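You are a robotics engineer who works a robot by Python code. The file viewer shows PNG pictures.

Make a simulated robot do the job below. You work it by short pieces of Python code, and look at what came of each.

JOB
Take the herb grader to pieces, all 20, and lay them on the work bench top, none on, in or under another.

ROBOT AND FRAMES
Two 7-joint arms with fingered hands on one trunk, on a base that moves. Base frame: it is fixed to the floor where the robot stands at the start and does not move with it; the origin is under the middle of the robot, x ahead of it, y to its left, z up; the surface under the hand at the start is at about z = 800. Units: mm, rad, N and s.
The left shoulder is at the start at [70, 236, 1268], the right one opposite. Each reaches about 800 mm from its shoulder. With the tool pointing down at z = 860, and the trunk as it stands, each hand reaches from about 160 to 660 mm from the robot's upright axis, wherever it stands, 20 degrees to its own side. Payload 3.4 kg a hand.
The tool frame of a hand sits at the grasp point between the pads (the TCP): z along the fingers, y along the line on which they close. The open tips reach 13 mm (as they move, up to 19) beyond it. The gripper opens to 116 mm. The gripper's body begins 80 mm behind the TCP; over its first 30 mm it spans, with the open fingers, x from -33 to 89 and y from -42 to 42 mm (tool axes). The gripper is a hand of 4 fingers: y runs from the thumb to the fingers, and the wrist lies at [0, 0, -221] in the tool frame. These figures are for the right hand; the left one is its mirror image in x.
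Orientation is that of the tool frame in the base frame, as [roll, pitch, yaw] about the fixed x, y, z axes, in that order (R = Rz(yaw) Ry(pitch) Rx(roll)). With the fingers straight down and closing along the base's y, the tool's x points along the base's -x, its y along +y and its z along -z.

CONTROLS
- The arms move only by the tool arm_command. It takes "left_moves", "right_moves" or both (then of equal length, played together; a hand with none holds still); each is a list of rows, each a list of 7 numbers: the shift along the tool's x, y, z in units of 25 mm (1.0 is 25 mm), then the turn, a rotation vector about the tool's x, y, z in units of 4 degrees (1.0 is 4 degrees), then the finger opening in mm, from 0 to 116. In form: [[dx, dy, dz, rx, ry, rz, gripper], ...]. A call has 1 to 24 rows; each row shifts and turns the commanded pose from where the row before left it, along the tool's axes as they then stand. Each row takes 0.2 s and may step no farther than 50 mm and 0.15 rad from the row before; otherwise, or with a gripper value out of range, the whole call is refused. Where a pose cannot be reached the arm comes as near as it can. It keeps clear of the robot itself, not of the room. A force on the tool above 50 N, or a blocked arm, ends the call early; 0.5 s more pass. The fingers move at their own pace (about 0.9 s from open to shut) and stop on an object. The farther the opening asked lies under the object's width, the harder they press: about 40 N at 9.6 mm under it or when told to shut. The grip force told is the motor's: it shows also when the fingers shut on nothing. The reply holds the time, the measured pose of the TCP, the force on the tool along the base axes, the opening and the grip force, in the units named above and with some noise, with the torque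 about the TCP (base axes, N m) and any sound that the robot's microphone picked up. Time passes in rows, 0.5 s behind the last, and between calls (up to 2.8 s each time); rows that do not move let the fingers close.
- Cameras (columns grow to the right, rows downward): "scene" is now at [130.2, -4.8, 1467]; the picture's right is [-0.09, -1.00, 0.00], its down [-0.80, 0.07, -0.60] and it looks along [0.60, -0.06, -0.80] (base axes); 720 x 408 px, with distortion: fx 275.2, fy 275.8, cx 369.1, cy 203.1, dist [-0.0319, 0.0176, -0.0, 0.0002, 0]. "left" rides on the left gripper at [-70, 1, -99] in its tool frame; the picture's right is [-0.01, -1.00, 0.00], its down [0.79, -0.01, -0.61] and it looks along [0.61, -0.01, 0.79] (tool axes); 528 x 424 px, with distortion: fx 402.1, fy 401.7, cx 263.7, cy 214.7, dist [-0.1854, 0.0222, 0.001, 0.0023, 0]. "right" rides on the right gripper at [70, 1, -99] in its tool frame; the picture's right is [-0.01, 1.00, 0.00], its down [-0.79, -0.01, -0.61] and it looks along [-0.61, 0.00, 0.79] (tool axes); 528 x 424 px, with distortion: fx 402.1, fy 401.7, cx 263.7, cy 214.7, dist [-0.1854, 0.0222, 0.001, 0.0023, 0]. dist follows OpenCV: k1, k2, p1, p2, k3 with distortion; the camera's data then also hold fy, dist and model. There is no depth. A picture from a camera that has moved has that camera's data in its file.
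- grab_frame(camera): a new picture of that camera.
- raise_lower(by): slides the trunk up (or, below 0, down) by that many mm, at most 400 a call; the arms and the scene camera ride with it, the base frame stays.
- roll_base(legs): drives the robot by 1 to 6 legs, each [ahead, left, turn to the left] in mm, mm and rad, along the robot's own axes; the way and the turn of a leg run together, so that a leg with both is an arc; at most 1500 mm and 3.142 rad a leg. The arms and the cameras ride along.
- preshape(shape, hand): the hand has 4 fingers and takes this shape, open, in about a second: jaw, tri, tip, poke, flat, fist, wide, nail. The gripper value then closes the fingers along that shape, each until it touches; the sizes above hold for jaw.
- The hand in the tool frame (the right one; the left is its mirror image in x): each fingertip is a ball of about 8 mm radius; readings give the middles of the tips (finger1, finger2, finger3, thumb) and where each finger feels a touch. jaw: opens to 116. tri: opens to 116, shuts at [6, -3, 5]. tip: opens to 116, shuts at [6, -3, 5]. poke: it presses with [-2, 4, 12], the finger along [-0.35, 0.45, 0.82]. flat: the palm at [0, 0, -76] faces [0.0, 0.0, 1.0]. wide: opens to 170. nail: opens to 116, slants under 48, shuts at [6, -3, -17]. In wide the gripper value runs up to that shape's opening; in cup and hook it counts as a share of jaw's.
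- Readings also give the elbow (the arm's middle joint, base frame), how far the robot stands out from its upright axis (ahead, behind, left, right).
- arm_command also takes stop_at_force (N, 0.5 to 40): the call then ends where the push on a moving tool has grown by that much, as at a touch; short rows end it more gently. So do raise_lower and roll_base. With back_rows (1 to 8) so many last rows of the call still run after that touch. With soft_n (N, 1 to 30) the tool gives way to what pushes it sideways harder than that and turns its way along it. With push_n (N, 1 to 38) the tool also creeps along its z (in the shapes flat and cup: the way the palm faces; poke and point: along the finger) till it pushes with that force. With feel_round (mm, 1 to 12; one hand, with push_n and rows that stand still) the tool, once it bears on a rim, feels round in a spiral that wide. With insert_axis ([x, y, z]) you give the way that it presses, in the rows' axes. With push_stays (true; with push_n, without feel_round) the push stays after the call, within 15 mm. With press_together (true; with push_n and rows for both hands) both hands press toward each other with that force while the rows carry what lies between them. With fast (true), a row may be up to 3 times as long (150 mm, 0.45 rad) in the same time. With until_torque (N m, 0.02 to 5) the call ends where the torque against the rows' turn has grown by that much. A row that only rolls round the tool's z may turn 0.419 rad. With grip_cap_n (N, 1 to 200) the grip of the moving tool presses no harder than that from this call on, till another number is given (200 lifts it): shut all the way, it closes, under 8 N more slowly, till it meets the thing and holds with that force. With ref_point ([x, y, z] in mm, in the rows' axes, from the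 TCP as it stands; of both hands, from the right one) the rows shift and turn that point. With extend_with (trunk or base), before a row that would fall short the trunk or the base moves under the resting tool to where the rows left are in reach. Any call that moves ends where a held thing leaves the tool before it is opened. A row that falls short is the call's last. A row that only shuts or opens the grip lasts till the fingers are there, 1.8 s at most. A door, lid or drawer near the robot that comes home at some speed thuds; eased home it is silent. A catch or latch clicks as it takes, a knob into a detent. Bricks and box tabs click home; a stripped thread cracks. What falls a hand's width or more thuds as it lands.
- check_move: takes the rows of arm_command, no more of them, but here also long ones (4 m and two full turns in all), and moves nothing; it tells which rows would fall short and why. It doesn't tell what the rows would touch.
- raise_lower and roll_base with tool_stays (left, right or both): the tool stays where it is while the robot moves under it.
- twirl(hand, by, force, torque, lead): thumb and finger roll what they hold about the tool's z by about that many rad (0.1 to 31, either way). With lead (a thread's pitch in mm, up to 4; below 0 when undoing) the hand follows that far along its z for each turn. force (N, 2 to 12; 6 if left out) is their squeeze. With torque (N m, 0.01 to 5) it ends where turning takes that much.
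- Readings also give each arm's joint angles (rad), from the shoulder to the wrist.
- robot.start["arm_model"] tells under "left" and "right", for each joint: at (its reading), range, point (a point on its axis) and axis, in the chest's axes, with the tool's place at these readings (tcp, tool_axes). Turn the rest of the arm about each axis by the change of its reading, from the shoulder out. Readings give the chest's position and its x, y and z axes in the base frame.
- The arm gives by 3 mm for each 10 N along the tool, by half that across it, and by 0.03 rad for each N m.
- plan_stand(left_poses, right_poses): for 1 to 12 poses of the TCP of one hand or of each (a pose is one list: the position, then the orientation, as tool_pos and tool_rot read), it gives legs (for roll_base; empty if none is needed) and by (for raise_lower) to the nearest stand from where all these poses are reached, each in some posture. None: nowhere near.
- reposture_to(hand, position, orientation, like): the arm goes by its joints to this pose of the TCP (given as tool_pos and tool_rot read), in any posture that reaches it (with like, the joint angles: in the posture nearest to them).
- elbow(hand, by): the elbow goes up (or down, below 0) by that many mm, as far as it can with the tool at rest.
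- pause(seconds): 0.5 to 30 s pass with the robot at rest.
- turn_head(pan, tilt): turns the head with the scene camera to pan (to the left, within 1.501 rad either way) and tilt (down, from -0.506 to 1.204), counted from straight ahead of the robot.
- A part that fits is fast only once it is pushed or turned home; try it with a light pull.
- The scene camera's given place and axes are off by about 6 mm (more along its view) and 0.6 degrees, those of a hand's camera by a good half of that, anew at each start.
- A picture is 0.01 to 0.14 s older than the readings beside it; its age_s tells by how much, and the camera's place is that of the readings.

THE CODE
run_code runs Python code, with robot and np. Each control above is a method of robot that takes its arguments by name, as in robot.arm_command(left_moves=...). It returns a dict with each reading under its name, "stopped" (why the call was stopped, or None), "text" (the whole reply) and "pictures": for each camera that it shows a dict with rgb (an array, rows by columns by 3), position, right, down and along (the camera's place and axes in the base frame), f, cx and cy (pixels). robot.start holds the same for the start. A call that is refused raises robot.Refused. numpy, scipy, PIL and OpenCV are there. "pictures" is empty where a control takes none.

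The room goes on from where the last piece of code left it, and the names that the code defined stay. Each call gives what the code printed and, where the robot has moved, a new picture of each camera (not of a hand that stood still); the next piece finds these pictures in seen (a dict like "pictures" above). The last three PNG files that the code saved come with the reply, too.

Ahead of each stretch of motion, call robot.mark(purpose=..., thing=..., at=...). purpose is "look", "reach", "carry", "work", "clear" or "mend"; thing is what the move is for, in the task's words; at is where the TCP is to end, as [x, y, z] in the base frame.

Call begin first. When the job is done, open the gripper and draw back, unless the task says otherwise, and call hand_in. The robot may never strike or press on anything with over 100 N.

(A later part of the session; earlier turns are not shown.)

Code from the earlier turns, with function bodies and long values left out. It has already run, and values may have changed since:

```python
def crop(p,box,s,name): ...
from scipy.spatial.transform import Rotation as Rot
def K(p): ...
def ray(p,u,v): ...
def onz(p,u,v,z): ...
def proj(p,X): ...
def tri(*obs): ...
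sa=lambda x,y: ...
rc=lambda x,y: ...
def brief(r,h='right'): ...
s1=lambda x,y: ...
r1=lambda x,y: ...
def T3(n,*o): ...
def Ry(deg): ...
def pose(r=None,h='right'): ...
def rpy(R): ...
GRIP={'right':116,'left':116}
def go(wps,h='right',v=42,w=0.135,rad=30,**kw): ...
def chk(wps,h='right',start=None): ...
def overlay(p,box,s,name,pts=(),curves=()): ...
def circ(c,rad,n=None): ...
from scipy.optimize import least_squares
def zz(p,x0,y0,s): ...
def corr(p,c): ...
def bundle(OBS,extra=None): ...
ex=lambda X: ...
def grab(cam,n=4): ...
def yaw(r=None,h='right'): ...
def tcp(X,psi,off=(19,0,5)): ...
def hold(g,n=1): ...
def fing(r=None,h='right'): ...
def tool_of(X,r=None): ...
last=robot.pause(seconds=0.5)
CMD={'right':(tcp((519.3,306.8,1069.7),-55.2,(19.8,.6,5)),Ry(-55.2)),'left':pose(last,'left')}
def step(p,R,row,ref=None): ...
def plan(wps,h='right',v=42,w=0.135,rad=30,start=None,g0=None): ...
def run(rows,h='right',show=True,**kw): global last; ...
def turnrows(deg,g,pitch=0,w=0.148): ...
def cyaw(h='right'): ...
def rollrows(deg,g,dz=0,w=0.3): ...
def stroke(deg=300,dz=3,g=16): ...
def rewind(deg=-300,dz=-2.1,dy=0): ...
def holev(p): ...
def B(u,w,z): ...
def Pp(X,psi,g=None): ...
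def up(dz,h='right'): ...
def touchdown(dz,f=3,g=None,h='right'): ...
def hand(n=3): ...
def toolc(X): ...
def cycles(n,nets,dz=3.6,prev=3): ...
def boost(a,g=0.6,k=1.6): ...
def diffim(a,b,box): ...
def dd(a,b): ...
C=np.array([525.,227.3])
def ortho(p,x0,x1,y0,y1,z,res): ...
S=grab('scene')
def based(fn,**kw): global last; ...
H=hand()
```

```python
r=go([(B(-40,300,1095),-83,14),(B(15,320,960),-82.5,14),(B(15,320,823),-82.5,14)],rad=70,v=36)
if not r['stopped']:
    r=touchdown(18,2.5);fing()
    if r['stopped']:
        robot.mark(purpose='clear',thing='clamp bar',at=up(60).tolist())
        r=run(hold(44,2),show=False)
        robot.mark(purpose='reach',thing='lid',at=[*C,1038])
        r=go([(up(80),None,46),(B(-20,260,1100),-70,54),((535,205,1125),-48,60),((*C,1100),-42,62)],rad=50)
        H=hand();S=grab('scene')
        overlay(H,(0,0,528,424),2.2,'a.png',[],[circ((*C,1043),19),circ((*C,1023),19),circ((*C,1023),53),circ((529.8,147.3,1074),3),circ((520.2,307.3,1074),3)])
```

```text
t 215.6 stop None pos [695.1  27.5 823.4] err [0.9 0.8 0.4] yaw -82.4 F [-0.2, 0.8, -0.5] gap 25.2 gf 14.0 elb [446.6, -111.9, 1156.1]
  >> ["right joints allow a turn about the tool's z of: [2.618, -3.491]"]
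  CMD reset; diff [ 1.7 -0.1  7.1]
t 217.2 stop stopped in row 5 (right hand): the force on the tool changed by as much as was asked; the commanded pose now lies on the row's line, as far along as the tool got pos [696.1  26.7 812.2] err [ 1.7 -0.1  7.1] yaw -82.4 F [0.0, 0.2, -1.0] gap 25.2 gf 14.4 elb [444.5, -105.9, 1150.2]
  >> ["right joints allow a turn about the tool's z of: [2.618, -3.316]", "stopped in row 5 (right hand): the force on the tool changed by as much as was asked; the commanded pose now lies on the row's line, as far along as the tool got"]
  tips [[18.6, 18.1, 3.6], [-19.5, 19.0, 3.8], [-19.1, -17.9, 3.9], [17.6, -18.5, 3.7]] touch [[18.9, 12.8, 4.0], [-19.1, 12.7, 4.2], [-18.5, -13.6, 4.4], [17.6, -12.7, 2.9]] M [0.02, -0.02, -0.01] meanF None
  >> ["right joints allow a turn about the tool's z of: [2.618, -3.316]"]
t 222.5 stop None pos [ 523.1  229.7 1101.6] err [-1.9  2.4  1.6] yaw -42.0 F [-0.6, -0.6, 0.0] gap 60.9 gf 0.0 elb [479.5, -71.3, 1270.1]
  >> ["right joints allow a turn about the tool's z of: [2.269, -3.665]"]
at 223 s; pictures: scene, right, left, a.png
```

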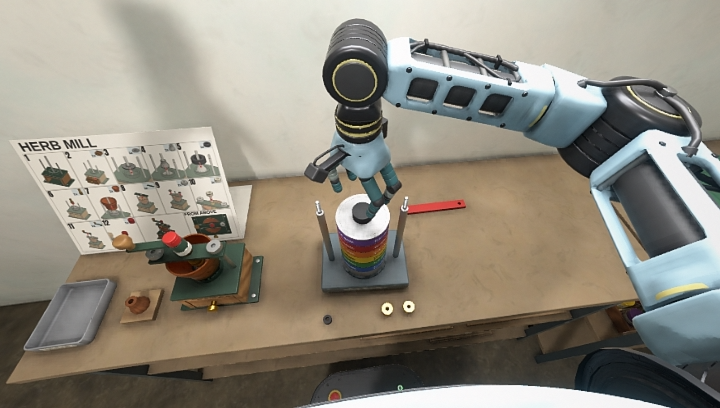

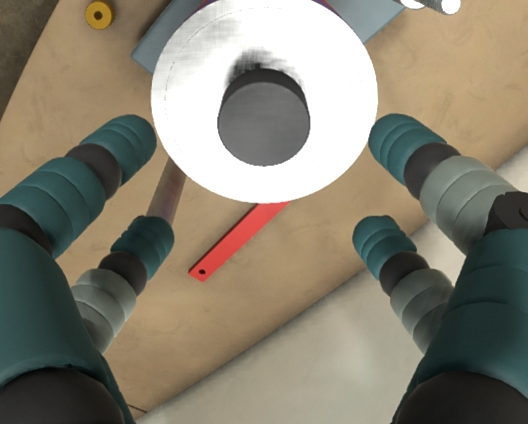

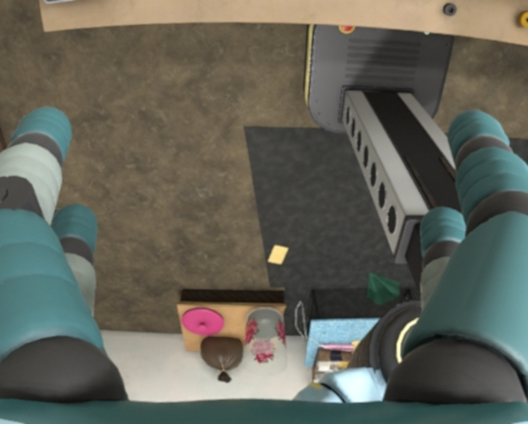

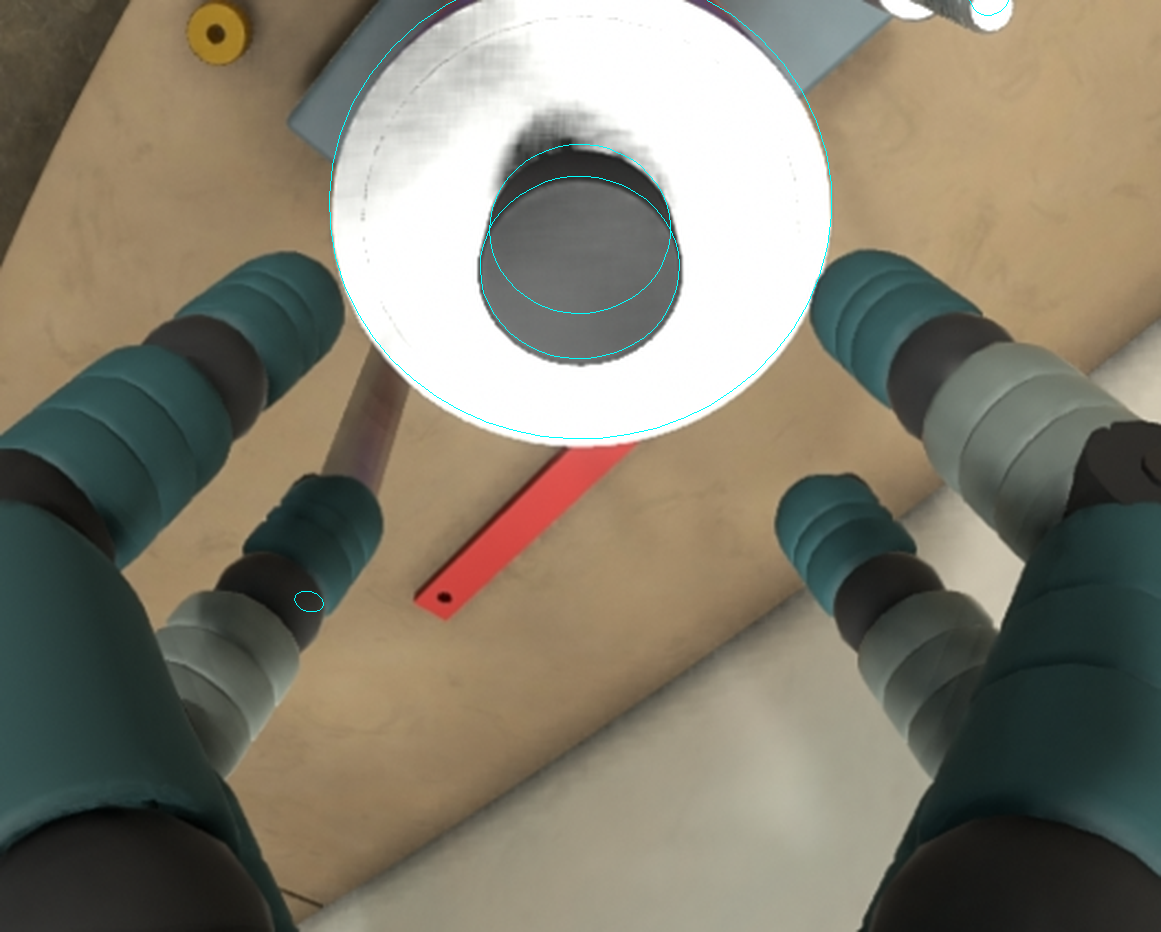

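```python
C=np.array([525.6,226.8])
r=go([((*C,1040),-42,46)],v=24)
r=run(hold(2,4),grip_cap_n=16);fing()
robot.mark(purpose='carry',thing='lid',at=B(447,75,830).tolist())
r=go([(up(22),None,2)],v=6,stop_at_force=10);fing()
H=hand();S=grab('scene');crop(H,(0,0,528,424),2,'a.png');crop(S,(290,130,440,310),6,'b.png')
```

```text
t 223.8 stop None pos [ 524.1  227.5 1040.7] err [-1.5  0.7  0.7] yaw -42.0 F [-0.3, 0.5, 0.1] gap 45.9 gf 0.0 elb [474.0, -76.0, 1242.0]
  >> ["right joints allow a turn about the tool's z of: [2.443, -3.665]"]
t 226.0 stop None pos [ 524.4  227.5 1040.4] err [-1.   0.6  0.3] yaw -42.0 F [-0.1, 0.4, -0.5] gap 18.9 gf 16.2 elb [474.0, -76.0, 1242.0]
  >> ["right joints allow a turn about the tool's z of: [2.443, -3.665]"]
  tips [[18.7, 15.4, 4.1], [-19.3, 17.8, 4.4], [-18.9, -16.4, 3.8], [19.1, -14.1, 2.9]] touch [[14.2, 11.9, 4.0], [-14.8, 14.0, 4.4], [-15.0, -14.9, 3.6], [15.2, -10.5, 3.0]] M [0.01, 0.0, 0.01] meanF [0.04, 0.13, 0.12]
t 227.5 stop None pos [ 525.   226.9 1062. ] err [-0.2 -0.1 -0.1] yaw -42.0 F [0.6, 0.6, -0.7] gap 18.9 gf 15.8 elb [476.6, -72.3, 1249.1]
  >> ["right joints allow a turn about the tool's z of: [2.269, -3.665]"]
  tips [[18.7, 15.4, 4.1], [-19.3, 17.8, 4.4], [-18.9, -16.4, 3.8], [19.1, -14.1, 2.9]] touch [[13.6, 11.8, 4.1], [-14.9, 14.4, 3.5], [-15.3, -13.7, 3.8], [14.7, -11.0, 3.0]] M [0.01, 0.03, 0.02] meanF None
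at 227 s; pictures: scene, right, a.png, b.png
```

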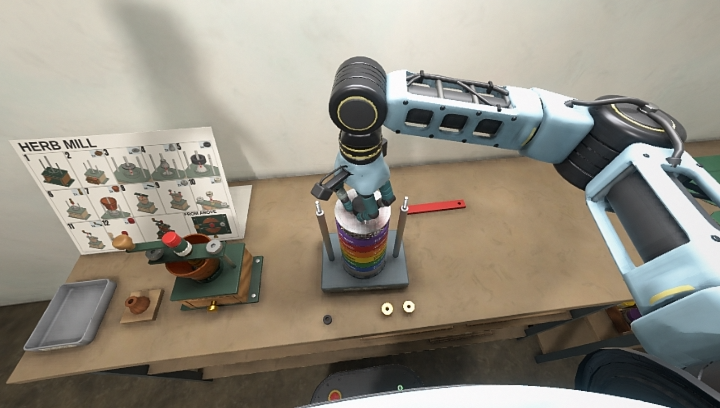

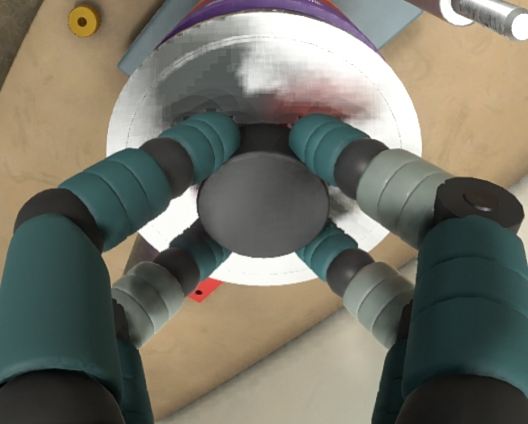

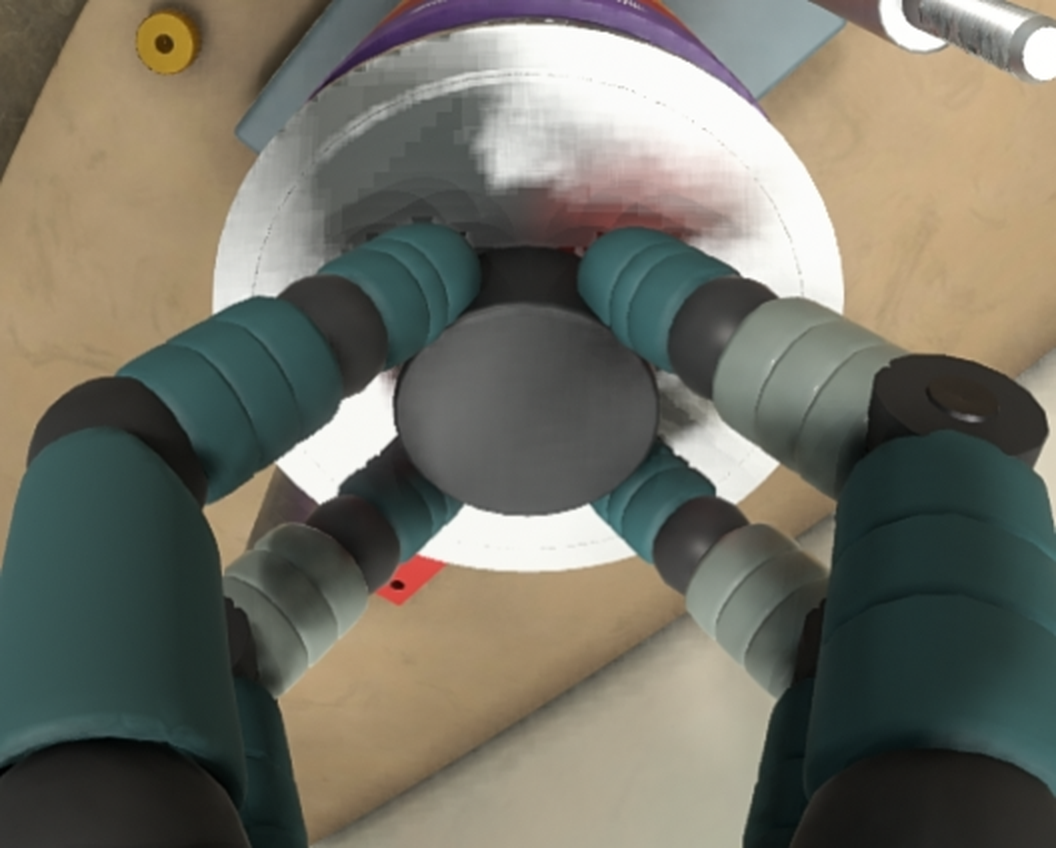

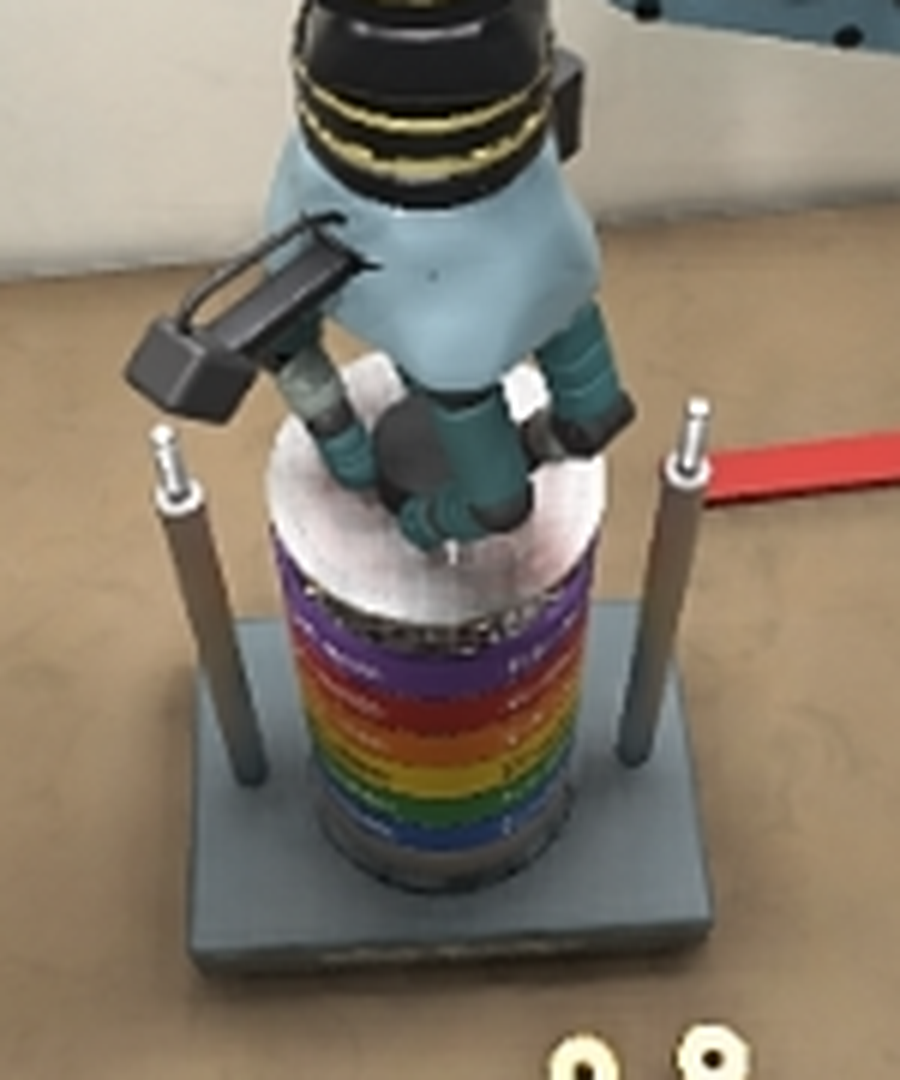

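```python
chk([((*C,1125),-42),(B(250,100,1100),-60),(B(440,80,822),-70)],start=CMD['right'])
r=go([((*C,1135),-42,2),(B(0,150,1135),-50,2),(B(400,85,960),-65,2),(B(440,80,900),-70,2),(B(440,80,842),-70,2)],rad=60,v=38)
fing()
S=grab('scene',6);crop(S,(300,170,430,310),8,'a.png')
```

```text
every row is in reach
right fingertips at the last pose, as now bent (base frame): [[520.0, -403.0, 819.0], [535.0, -438.0, 819.0], [503.0, -450.0, 819.0], [493.0, -413.0, 820.0]]
t 233.8 stop None pos [ 512.3 -425.2  843.1] err [0.8 0.7 1.1] yaw -69.8 F [-1.1, -1.0, -0.9] gap 18.9 gf 16.2 elb [295.8, -283.7, 1229.3]
  >> ["right joints allow a turn about the tool's z of: [3.84, -2.094]"]
  tips [[18.7, 15.4, 4.1], [-19.7, 16.4, 4.7], [-19.0, -15.9, 3.9], [19.1, -14.1, 2.9]] touch [[14.5, 12.3, 3.9], [-15.5, 14.1, 4.2], [-14.6, -15.0, 3.9], [13.9, -10.6, 4.6]] M [-0.01, 0.02, 0.0] meanF None
at 234 s; pictures: scene, right, a.png
```

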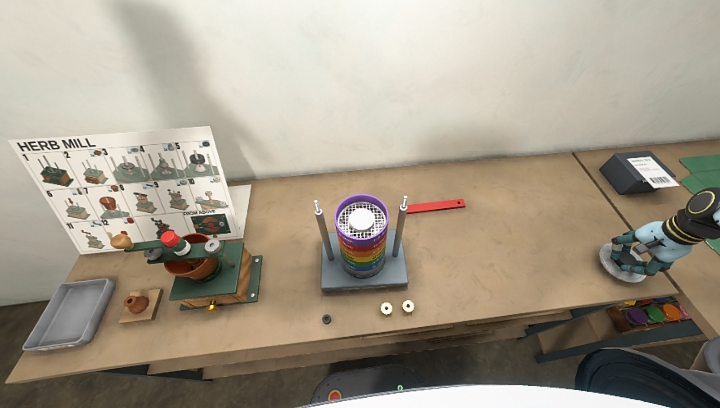

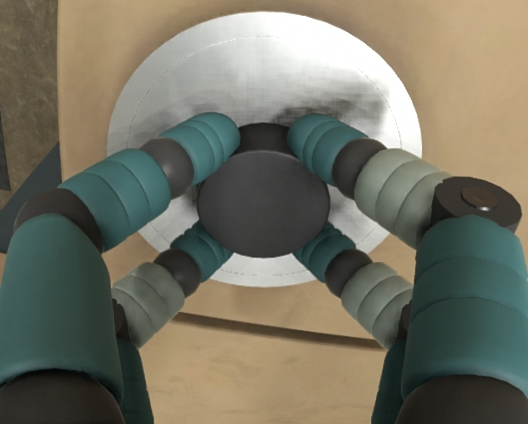

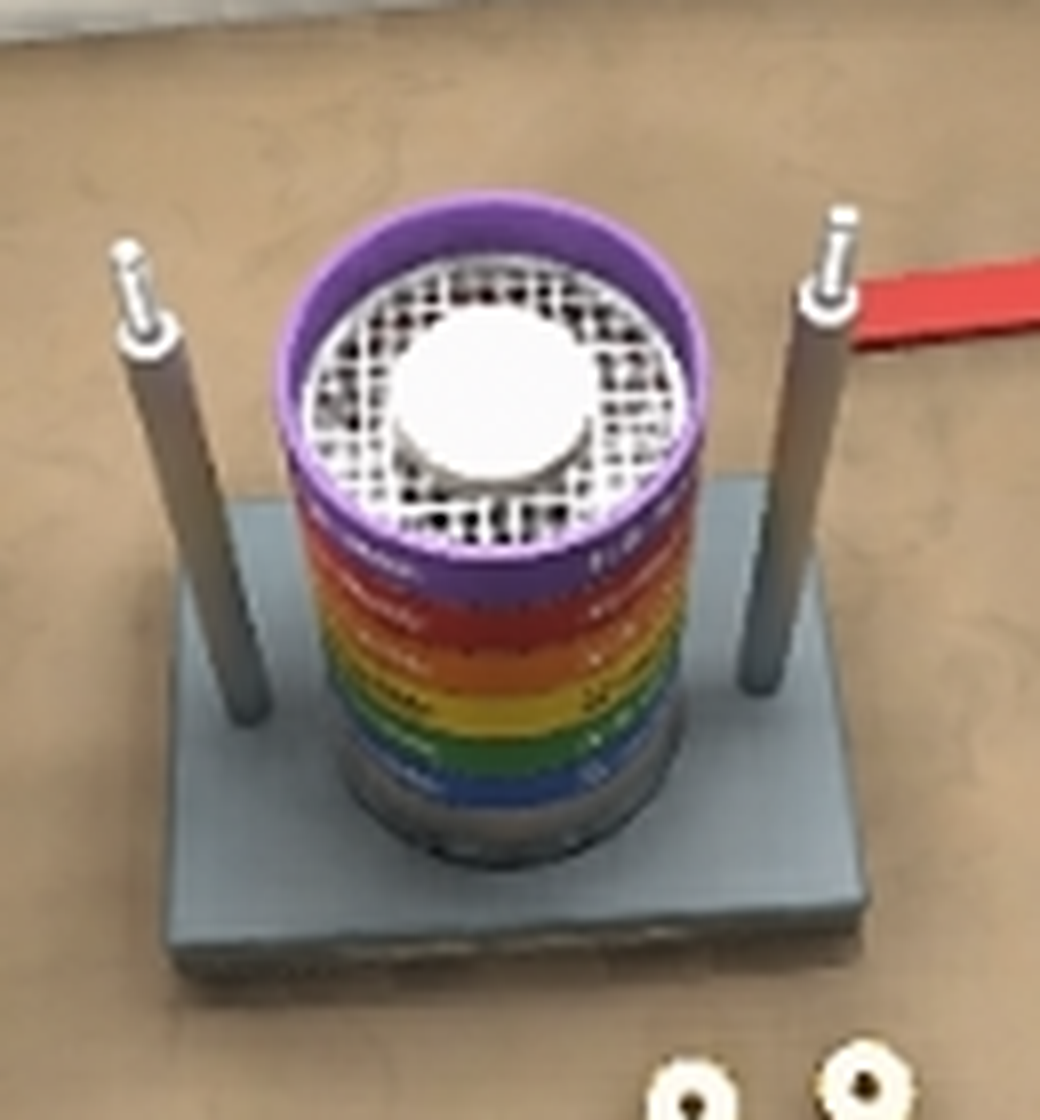

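```python
def UW(X): d=np.array(X[:2])-[375,0];return np.array([.13*d[0]-.9915*d[1],.9915*d[0]+.13*d[1]])
H=hand()
for uv in [(180,311),(375,338),(58,20),(62,170)]: print(uv,UW(onz(H,*uv,800)))
s=zz(S,300,170,8)
for z in (1005,1010,1015):print(z,onz(*s(497,393),z),np.linalg.norm(onz(*s(392,398),z)-onz(*s(602,388),z)))
print('rim',onz(*s(494,372),1021),np.linalg.norm(onz(*s(277,385),1021)-onz(*s(711,365),1021)))
r=touchdown(28,2.5);fing()
```

```text
(180, 311) [551.7  56.6]
(375, 338) [553.9 172.7]
(58, 20) [407.1  -0.4]
(62, 170) [470.5  -1.6]
1005 [ 524.3  225.7 1005. ] 52.53847643310556
1010 [ 521.2  225.5 1010. ] 51.97726100546083
1015 [ 518.1  225.4 1015. ] 51.41604557781612
rim [ 520.4  226.  1021. ] 105.46080657617007
  CMD reset; diff [-0.6 -0.8  9.8]
t 235.7 stop stopped in row 7 (right hand): the force on the tool changed by as much as was asked; the commanded pose now lies on the row's line, as far along as the tool got pos [ 511.  -426.6  824. ] err [-0.6 -0.8  9.8] yaw -69.9 F [0.0, 0.8, -0.1] gap 18.9 gf 15.7 elb [305.6, -278.4, 1221.8]
  >> ["right joints allow a turn about the tool's z of: [3.84, -2.094]", "stopped in row 7 (right hand): the force on the tool changed by as much as was asked; the commanded pose now lies on the row's line, as far along as the tool got"]
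  tips [[18.7, 15.4, 4.1], [-19.7, 16.4, 4.7], [-19.0, -15.9, 3.9], [19.1, -13.9, 3.0]] touch [[16.2, 11.8, 4.6], [-15.1, 13.9, 4.4], [-15.0, -14.5, 4.1], [15.3, -10.5, 4.2]] M [0.01, 0.01, -0.01] meanF None
at 236 s; pictures: scene, right
```

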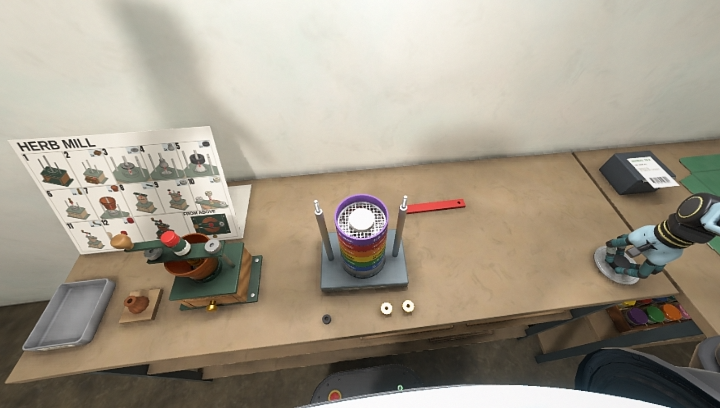

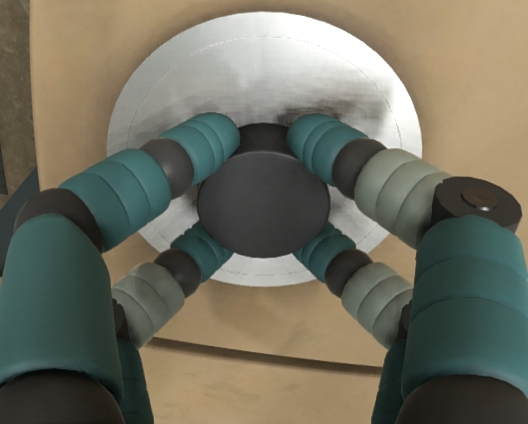

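```python
robot.mark(purpose='clear',thing='lid',at=up(60).tolist())
r=run(hold(46,2),show=False)
robot.mark(purpose='reach',thing='puck in the 5.6 mm sieve',at=[*C,1012])
r=go([(up(80),None,46),(B(0,150,1125),-48,46),((*C,1120),-42,46),((*C,1070),-42,46)],rad=50)
H=hand(5);S=grab('scene');fing()
overlay(H,(60,0,468,330),3,'a.png',[],[circ((*C,1021),53),circ((*C,1021),49),circ((*C,1011),26),circ((*C,999),26),circ((*C,999),49)])
crop(S,(290,130,440,310),6,'b.png')
```

```text
>> ["right joints allow a turn about the tool's z of: [3.84, -2.094]"]
t 242.8 stop None pos [ 526.7  228.  1068.7] err [ 1.1  1.2 -1.3] yaw -42.1 F [0.6, -1.2, 0.5] gap 48.1 gf 0.1 elb [480.6, -76.4, 1262.0]
  >> ["right joints allow a turn about the tool's z of: [2.269, -3.665]"]
  tips [[19.7, 31.3, 4.3], [-19.3, 32.6, 4.3], [-19.4, -31.8, 4.1], [19.6, -31.9, 4.0]] touch None M [0.01, 0.01, -0.01] meanF None
at 243 s; pictures: scene, right, a.png, b.png
```

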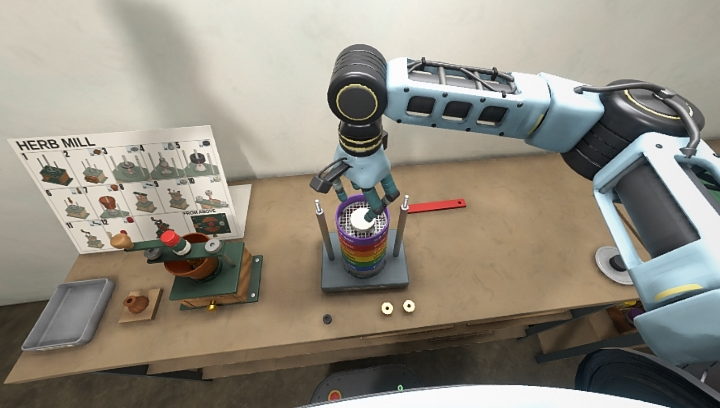

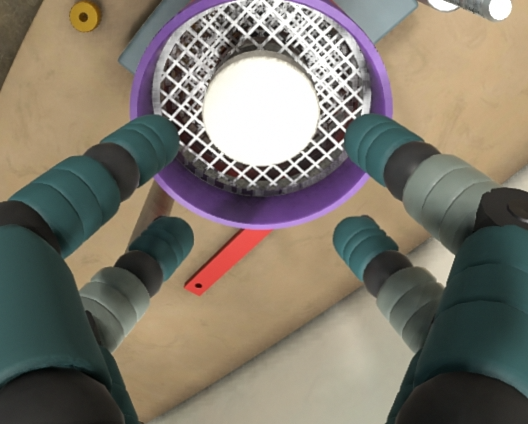

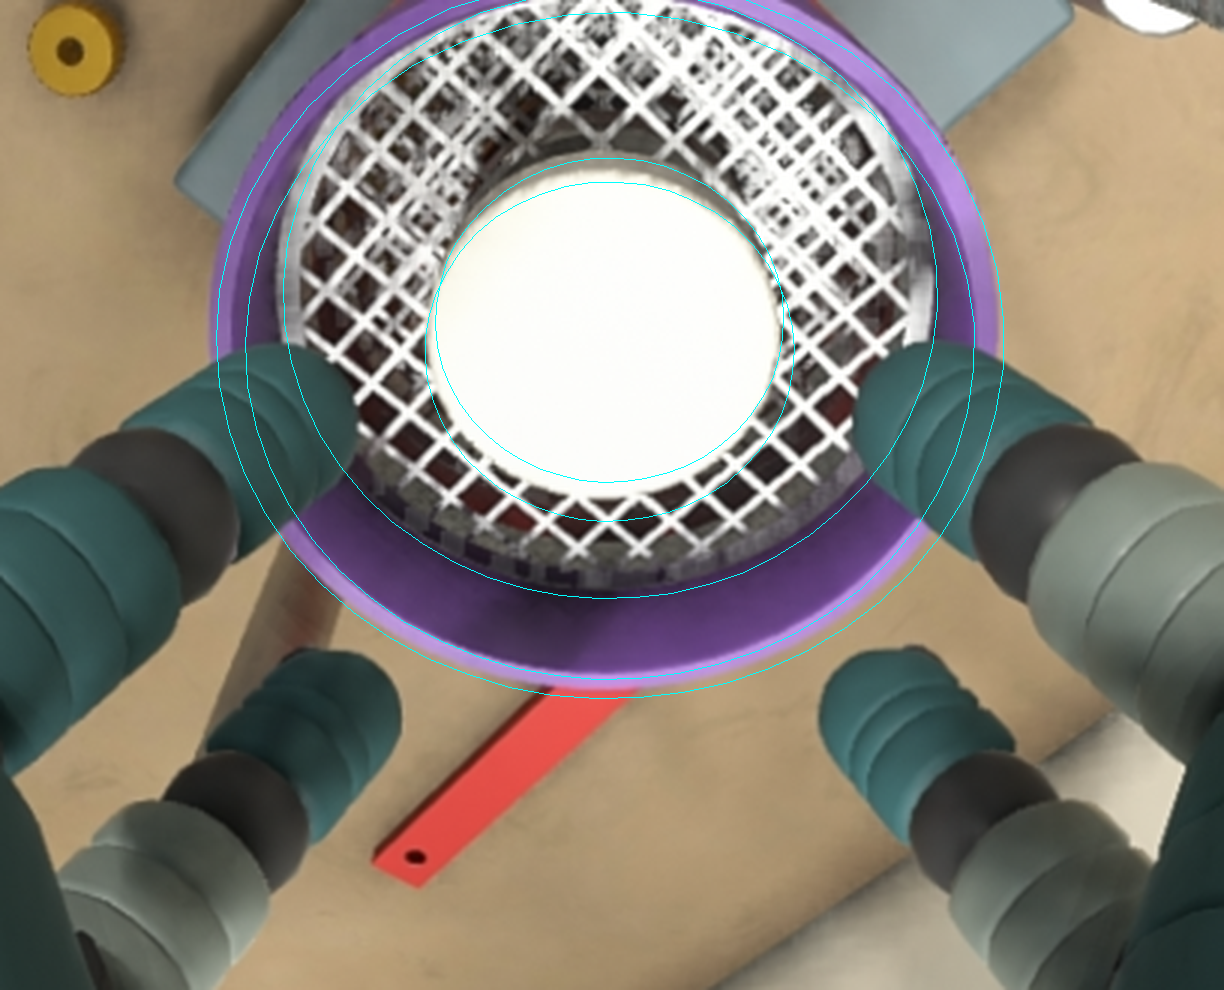

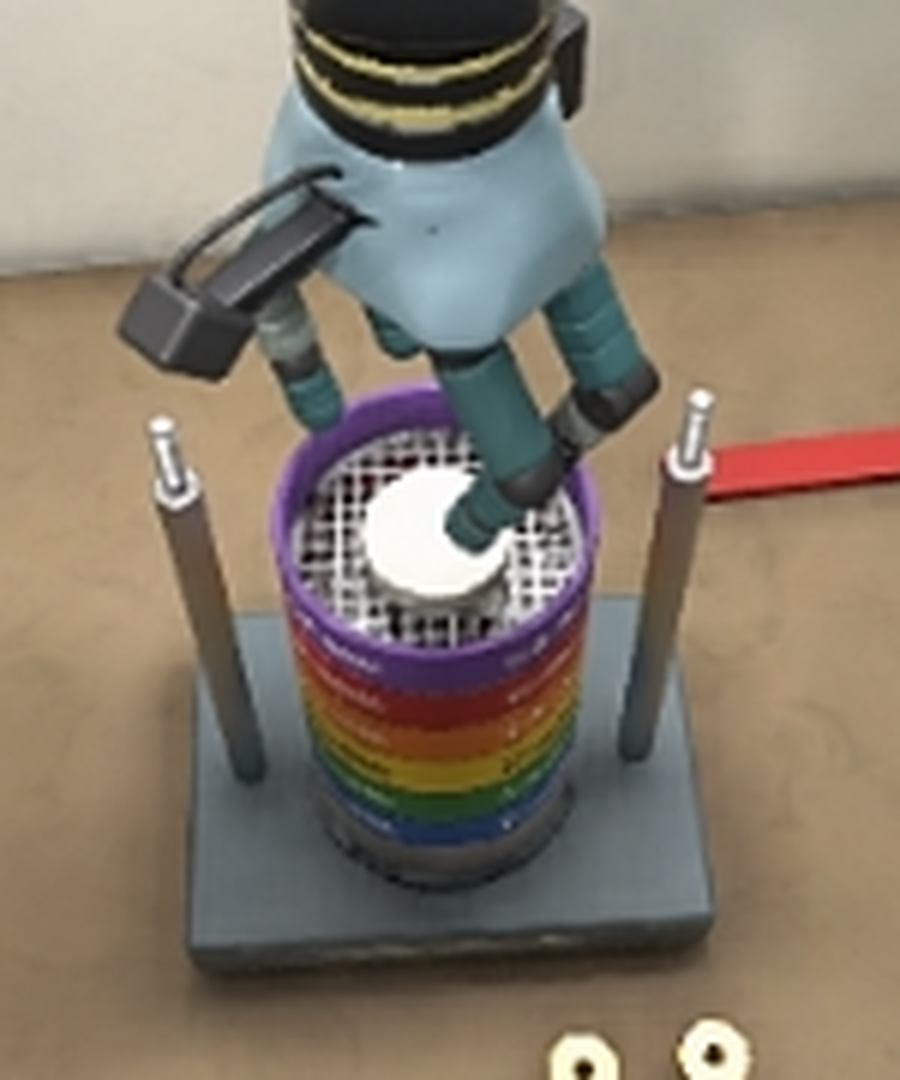

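```python
def fitc(obs,x0,fix={}):
    # obs: list of (p,u,v); circle centre x,y,z and radius
    keys=[k for k in range(4) if k not in fix]
    def full(x):
        f=np.array(x0,float);f[keys]=x
        for k,v in fix.items():f[k]=v
        return f
    def res(x):
        f=full(x);return [np.linalg.norm(onz(*o,f[2])[:2]-f[:2])-f[3] for o in obs]
    s=least_squares(res,np.array(x0,float)[keys]);return full(s.x),np.abs(s.fun).max()
f=zz(H,60,0,3)
rim,e=fitc([f(209,320),f(998,320),f(600,688),f(283,525),f(920,522),f(250,165),f(950,150)],(*C,1021,53),{3:53});print('rim',rim,e)
print('inner',fitc([f(231,320),f(976,320),f(600,667)],rim,{0:rim[0],1:rim[1],2:rim[2]}))
print('mesh',fitc([f(277,290),f(935,290),f(600,587)],rim,{0:rim[0],1:rim[1]}))
print('puck',fitc([f(429,335),f(781,335),f(605,168),f(605,500)],(*C,1010,26),{0:rim[0],1:rim[1]}))
print('puck',fitc([f(429,335),f(781,335),f(605,168),f(605,500)],(*C,1010,26),{3:26}))
print('puck bottom',fitc([f(605,148)],(*C,1000,26),{0:rim[0],1:rim[1],3:26}))
def ontool(p,u,v,x):
    o,d=ray(p,u,v);P_,R_=CMD['right'];o=R_.T@(o-P_);d=R_.T@d;return o+d*(x-o[0])/d[0]
for n,uv,x in [('tip',(935,420),19),('joint',(1058,508),19),('tip',(880,712),-19),('joint',(985,825),-19),('tip',(278,420),19),('joint',(150,515),19)]: print(n,ontool(*f(*uv),x))
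```

```text
rim [ 523.6  227.1 1019.1   53. ] 1.2502196528798066
inner (array([ 523.6,  227.1, 1019.1,   50.1]), np.float64(0.36768549780413196))
mesh (array([523.6, 227.1, 997.2,  49.5]), np.float64(0.3973280576599407))
puck (array([ 523.6,  227.1, 1008.5,   25.2]), np.float64(0.6649139926795087))
puck (array([ 525.4,  225.9, 1003.5,   26. ]), np.float64(0.2695820413395644))
puck bottom (array([ 523.6,  227.1, 1000.1,   26. ]), np.float64(3.7340086578296905e-09))
tip [19.  31.   3.6]
joint [ 19.   38.1 -12.6]
tip [-19.   30.6   5.4]
joint [-19.   38.5 -12.7]
tip [ 19.  -32.    5.1]
joint [ 19.  -39.4 -12.2]
at 243 s; pictures: none, as the robot has not moved
```

```python
C=np.array([524.1,226.7])
GRIP['right']=42.5
r=go([((*C,1040),-42,42.5),((*C,1018),-42,42.5)],v=18)
if not r['stopped']:
    r=touchdown(10,2);fing()
    crop(hand(),(60,0,468,330),2.5,'a.png')
```

```text
t 244.3 stop None pos [ 526.   227.4 1017.7] err [ 1.9  0.7 -0.3] yaw -42.1 F [0.0, -1.1, -0.4] gap 42.1 gf 0.0 elb [477.5, -74.9, 1237.6]
  >> ["right joints allow a turn about the tool's z of: [2.269, -3.665]"]
  CMD reset; diff [0.5 0.7 5.3]
t 245.5 stop stopped in row 3 (right hand): the force on the tool changed by as much as was asked; the commanded pose now lies on the row's line, as far along as the tool got pos [ 524.9  227.5 1013.3] err [0.5 0.7 5.3] yaw -42.1 F [-0.5, -0.3, 0.4] gap 42.3 gf 0.1 elb [475.8, -73.9, 1235.5]
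  >> ["right joints allow a turn about the tool's z of: [2.269, -3.665]", "stopped in row 3 (right hand): the force on the tool changed by as much as was asked; the commanded pose now lies on the row's line, as far along as the tool got"]
  tips [[19.2, 28.5, 5.3], [-19.4, 28.4, 3.7], [-18.5, -28.9, 4.2], [19.0, -29.0, 4.1]] touch [None, [-22.2, 42.8, -9.1], None, None] M [-0.03, -0.01, 0.01] meanF None
at 246 s; pictures: scene, right, a.png
```

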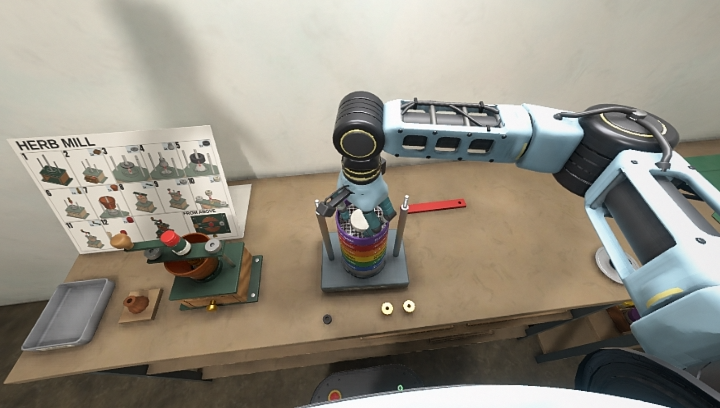

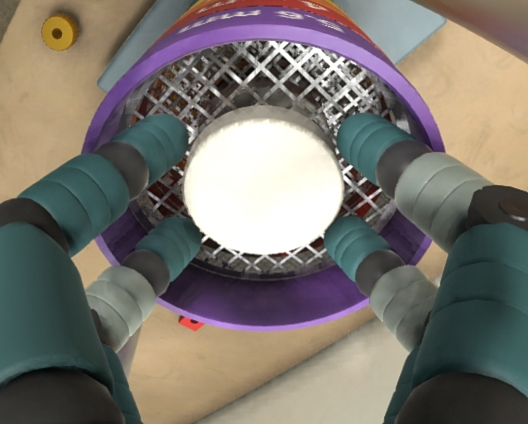

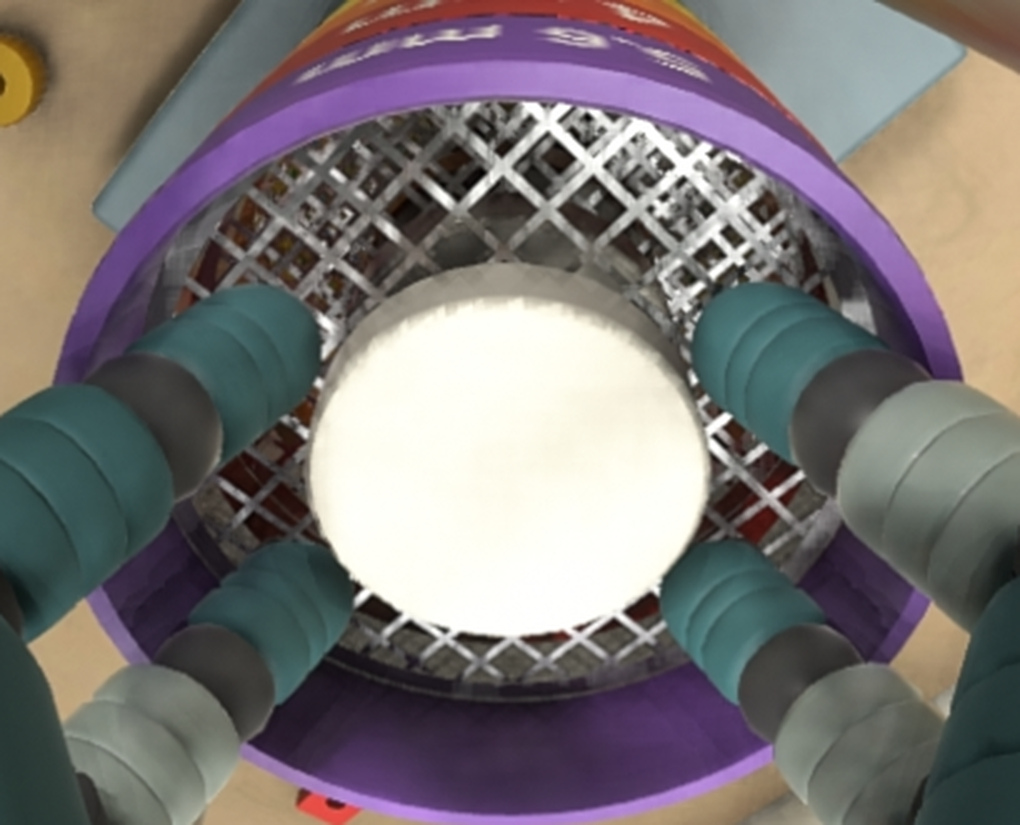

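```python
H=hand();f=zz(H,60,0,2.5)
rim,e=fitc([f(55,385),f(962,380),f(510,59),f(510,822),f(88,597),f(930,595),f(247,750),f(772,765)],(*C,1021,53),{3:53});print('rim',rim,toolc(rim[:3]),e)
print('inner',fitc([f(510,100),f(510,812)],rim,{0:rim[0],1:rim[1],2:rim[2]}))
print('mesh',fitc([f(510,702)],(*rim[:2],998,49.8),{0:rim[0],1:rim[1],3:49.8}))
pk,e=fitc([f(310,470),f(709,470),f(510,298),f(510,637)],(*C,1010,25),{3:25});print('puck',pk,toolc(pk[:3]),e)
pk,e=fitc([f(310,470),f(709,470),f(510,298),f(510,637)],(*C,1010,25),{0:rim[0],1:rim[1]});print('puck',pk,toolc(pk[:3]),e)
print('puck bottom',fitc([f(510,263)],(*C,1000,25),{0:pk[0],1:pk[1],3:pk[3]}))
```

```text
rim [ 525.1  227.6 1020.6   53. ] [-0.   0.2 -7.3] 1.4411323696003109
inner (array([ 525.1,  227.6, 1020.6,   49.8]), np.float64(0.3357868622021769))
mesh (array([525.1, 227.6, 998.7,  49.8]), np.float64(8.443166166216542e-10))
puck [ 525.   227.5 1009.3   25. ] [-0.1  0.   4. ] 0.3131963697455653
puck [ 525.1  227.6 1009.4   25. ] [-0.   0.2  3.9] 0.46426888976691316
puck bottom (array([525.1, 227.6, 998.4,  25. ]), np.float64(1.7763568394002505e-14))
at 246 s; pictures: none, as the robot has not moved
```

```python
r=run(hold(38,7),push_n=4);fing()
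def puckfit(H,pts,R=25):
    pk,e=fitc([(H,u,v) for u,v in pts],(*CMD['right'][0][:2],CMD['right'][0][2]-3,R),{3:R});print('puck tool',toolc(pk[:3]),round(e,2));return pk
H=hand();crop(H,(160,80,370,280),5,'a.png')
r=run(hold(20,5),grip_cap_n=12,push_n=3);fing()
H2=hand();crop(H2,(160,80,370,280),5,'b.png')
```

```text
CMD reset; diff [ 1.  -0.8 -1.5]
t 247.7 stop None pos [ 525.9  226.7 1011.8] err [ 1.  -0.8 -1.5] yaw -42.1 F [1.0, -0.2, 4.8] gap 37.7 gf 0.8 elb [478.9, -75.3, 1235.6]
  >> ["right joints allow a turn about the tool's z of: [2.269, -3.665]"]
  tips [[19.5, 26.1, 4.7], [-19.2, 25.6, 4.1], [-18.3, -25.7, 3.9], [18.7, -26.5, 4.0]] touch [[17.3, 25.1, 9.9], [-17.4, 26.1, 12.3], [-15.6, -24.1, 7.3], [14.0, -26.2, 11.8]] M [0.04, -0.03, -0.01] meanF [0.32, 0.39, 4.69]
  CMD reset; diff [ 0.   0.2 -0.5]
t 249.1 stop None pos [ 525.9  226.9 1011.3] err [ 0.   0.2 -0.5] yaw -42.1 F [1.0, 0.6, 3.2] gap 35.2 gf 12.2 elb [478.9, -75.3, 1235.6]
  >> ["right joints allow a turn about the tool's z of: [2.269, -3.665]"]
  tips [[18.4, 23.9, 4.6], [-19.5, 23.4, 3.9], [-18.9, -23.9, 3.5], [19.1, -24.0, 4.4]] touch [[16.0, 20.0, 4.8], [-16.1, 18.8, 4.1], [-15.3, -19.1, 3.5], [16.1, -19.6, 3.8]] M [0.03, -0.04, 0.01] meanF [0.31, 0.31, 2.83]
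at 249 s; pictures: scene, right, a.png, b.png
```

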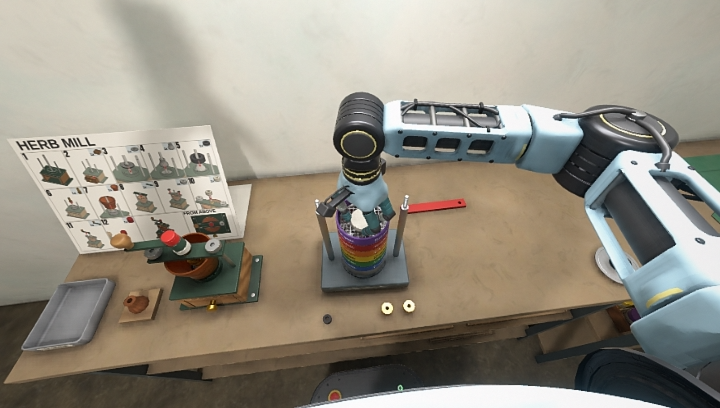

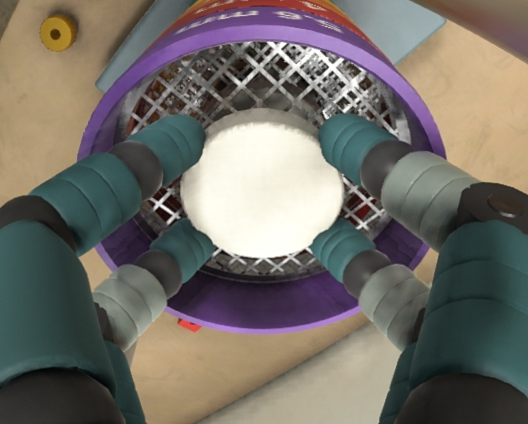

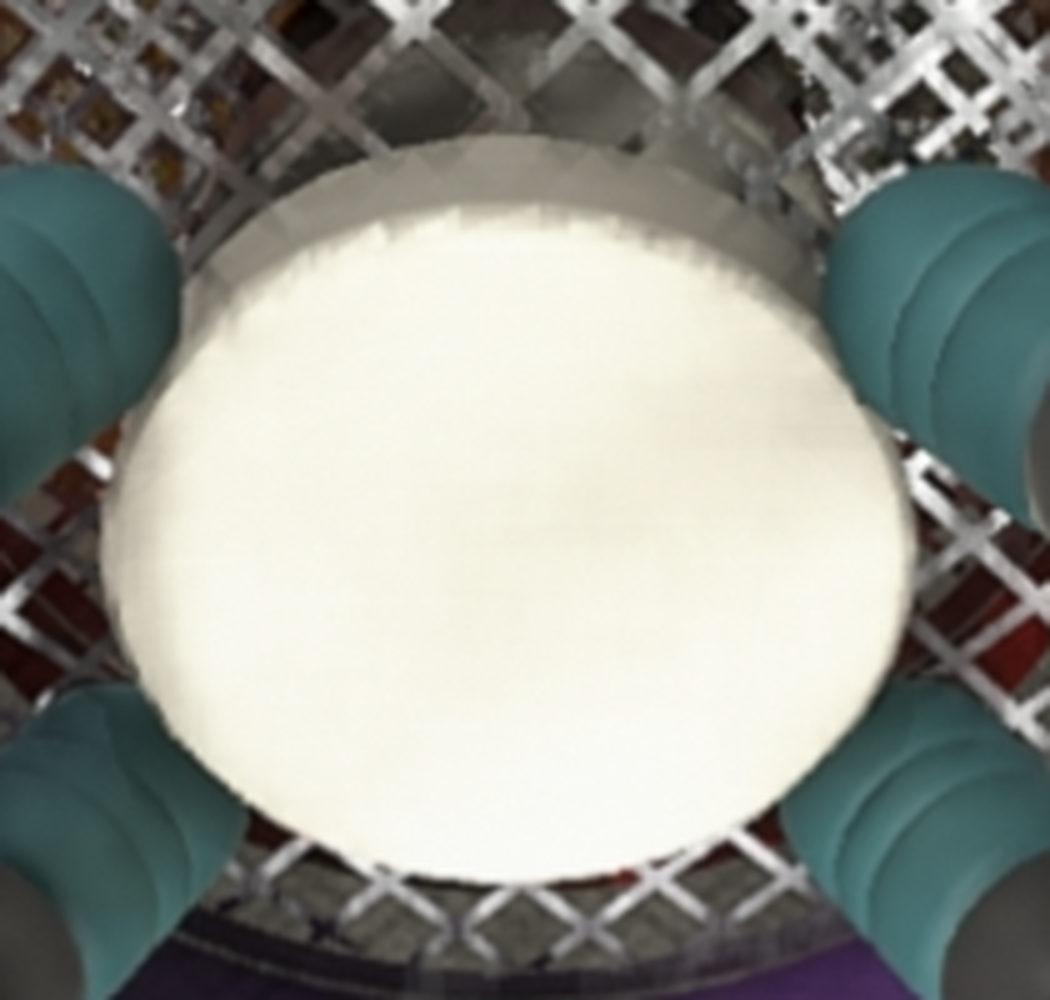

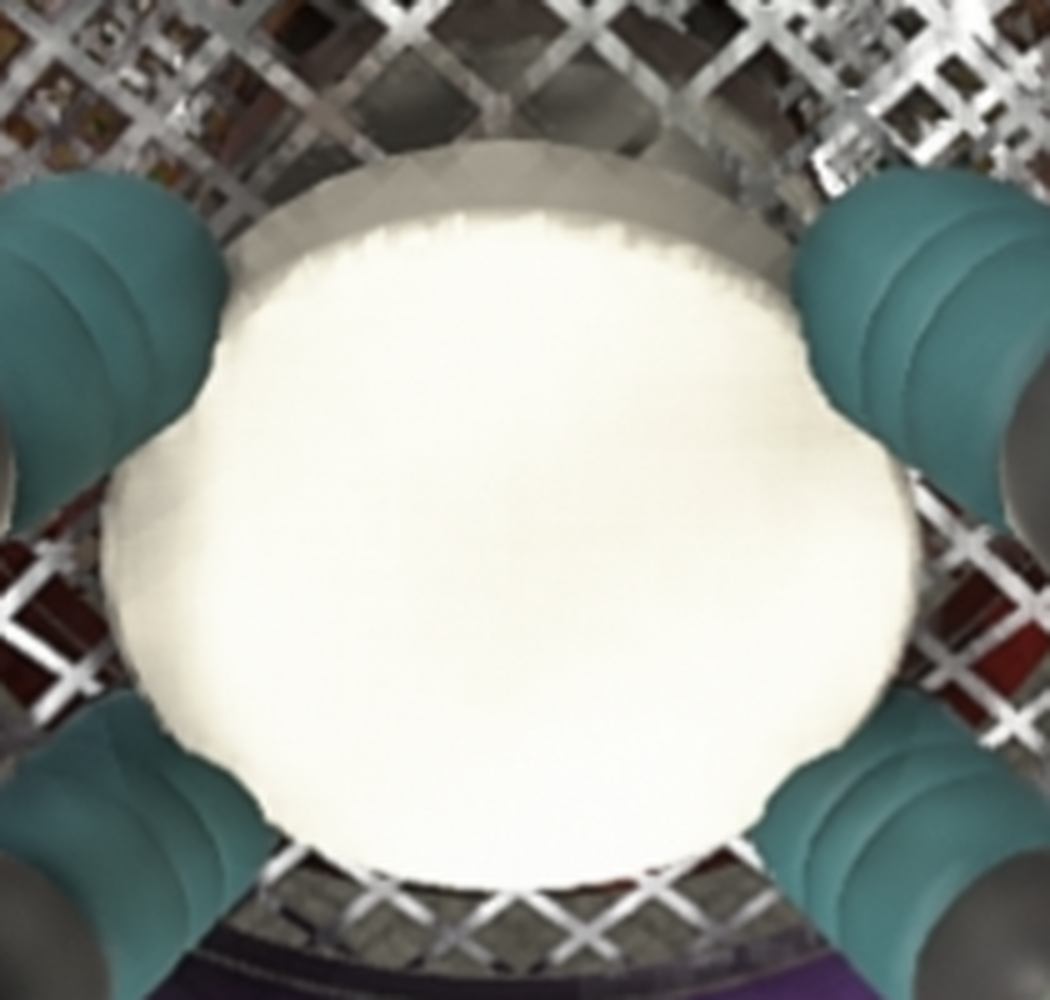

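```python
robot.mark(purpose='carry',thing='puck of the 5.6 mm sieve',at=B(-385,62,813).tolist())
r=go([(up(38),None,20)],v=10);fing()
H3=hand();crop(H3,(160,80,370,280),5,'a.png')
chk([((420,225,1050),-42),(B(-385,62,960),-42),(B(-385,62,813),-42)],start=CMD['right'])
```

```text
t 250.8 stop None pos [ 525.   227.2 1049.4] err [-0.9  0.3  0.1] yaw -42.1 F [0.0, 0.0, -0.3] gap 35.2 gf 11.9 elb [476.3, -76.9, 1246.6]
  >> ["right joints allow a turn about the tool's z of: [2.269, -3.665]"]
  tips [[19.4, 23.2, 4.5], [-19.5, 23.4, 3.9], [-18.9, -23.9, 3.5], [19.1, -24.0, 4.4]] touch [[15.6, 18.6, 4.2], [-15.8, 19.4, 4.0], [-15.6, -18.7, 4.3], [16.5, -18.6, 3.7]] M [0.03, -0.01, 0.0] meanF None
every row is in reach
right fingertips at the last pose, as now bent (base frame): [[386.0, 419.0, 809.0], [414.0, 394.0, 809.0], [383.0, 359.0, 809.0], [355.0, 384.0, 809.0]]
at 251 s; pictures: scene, right, a.png
```

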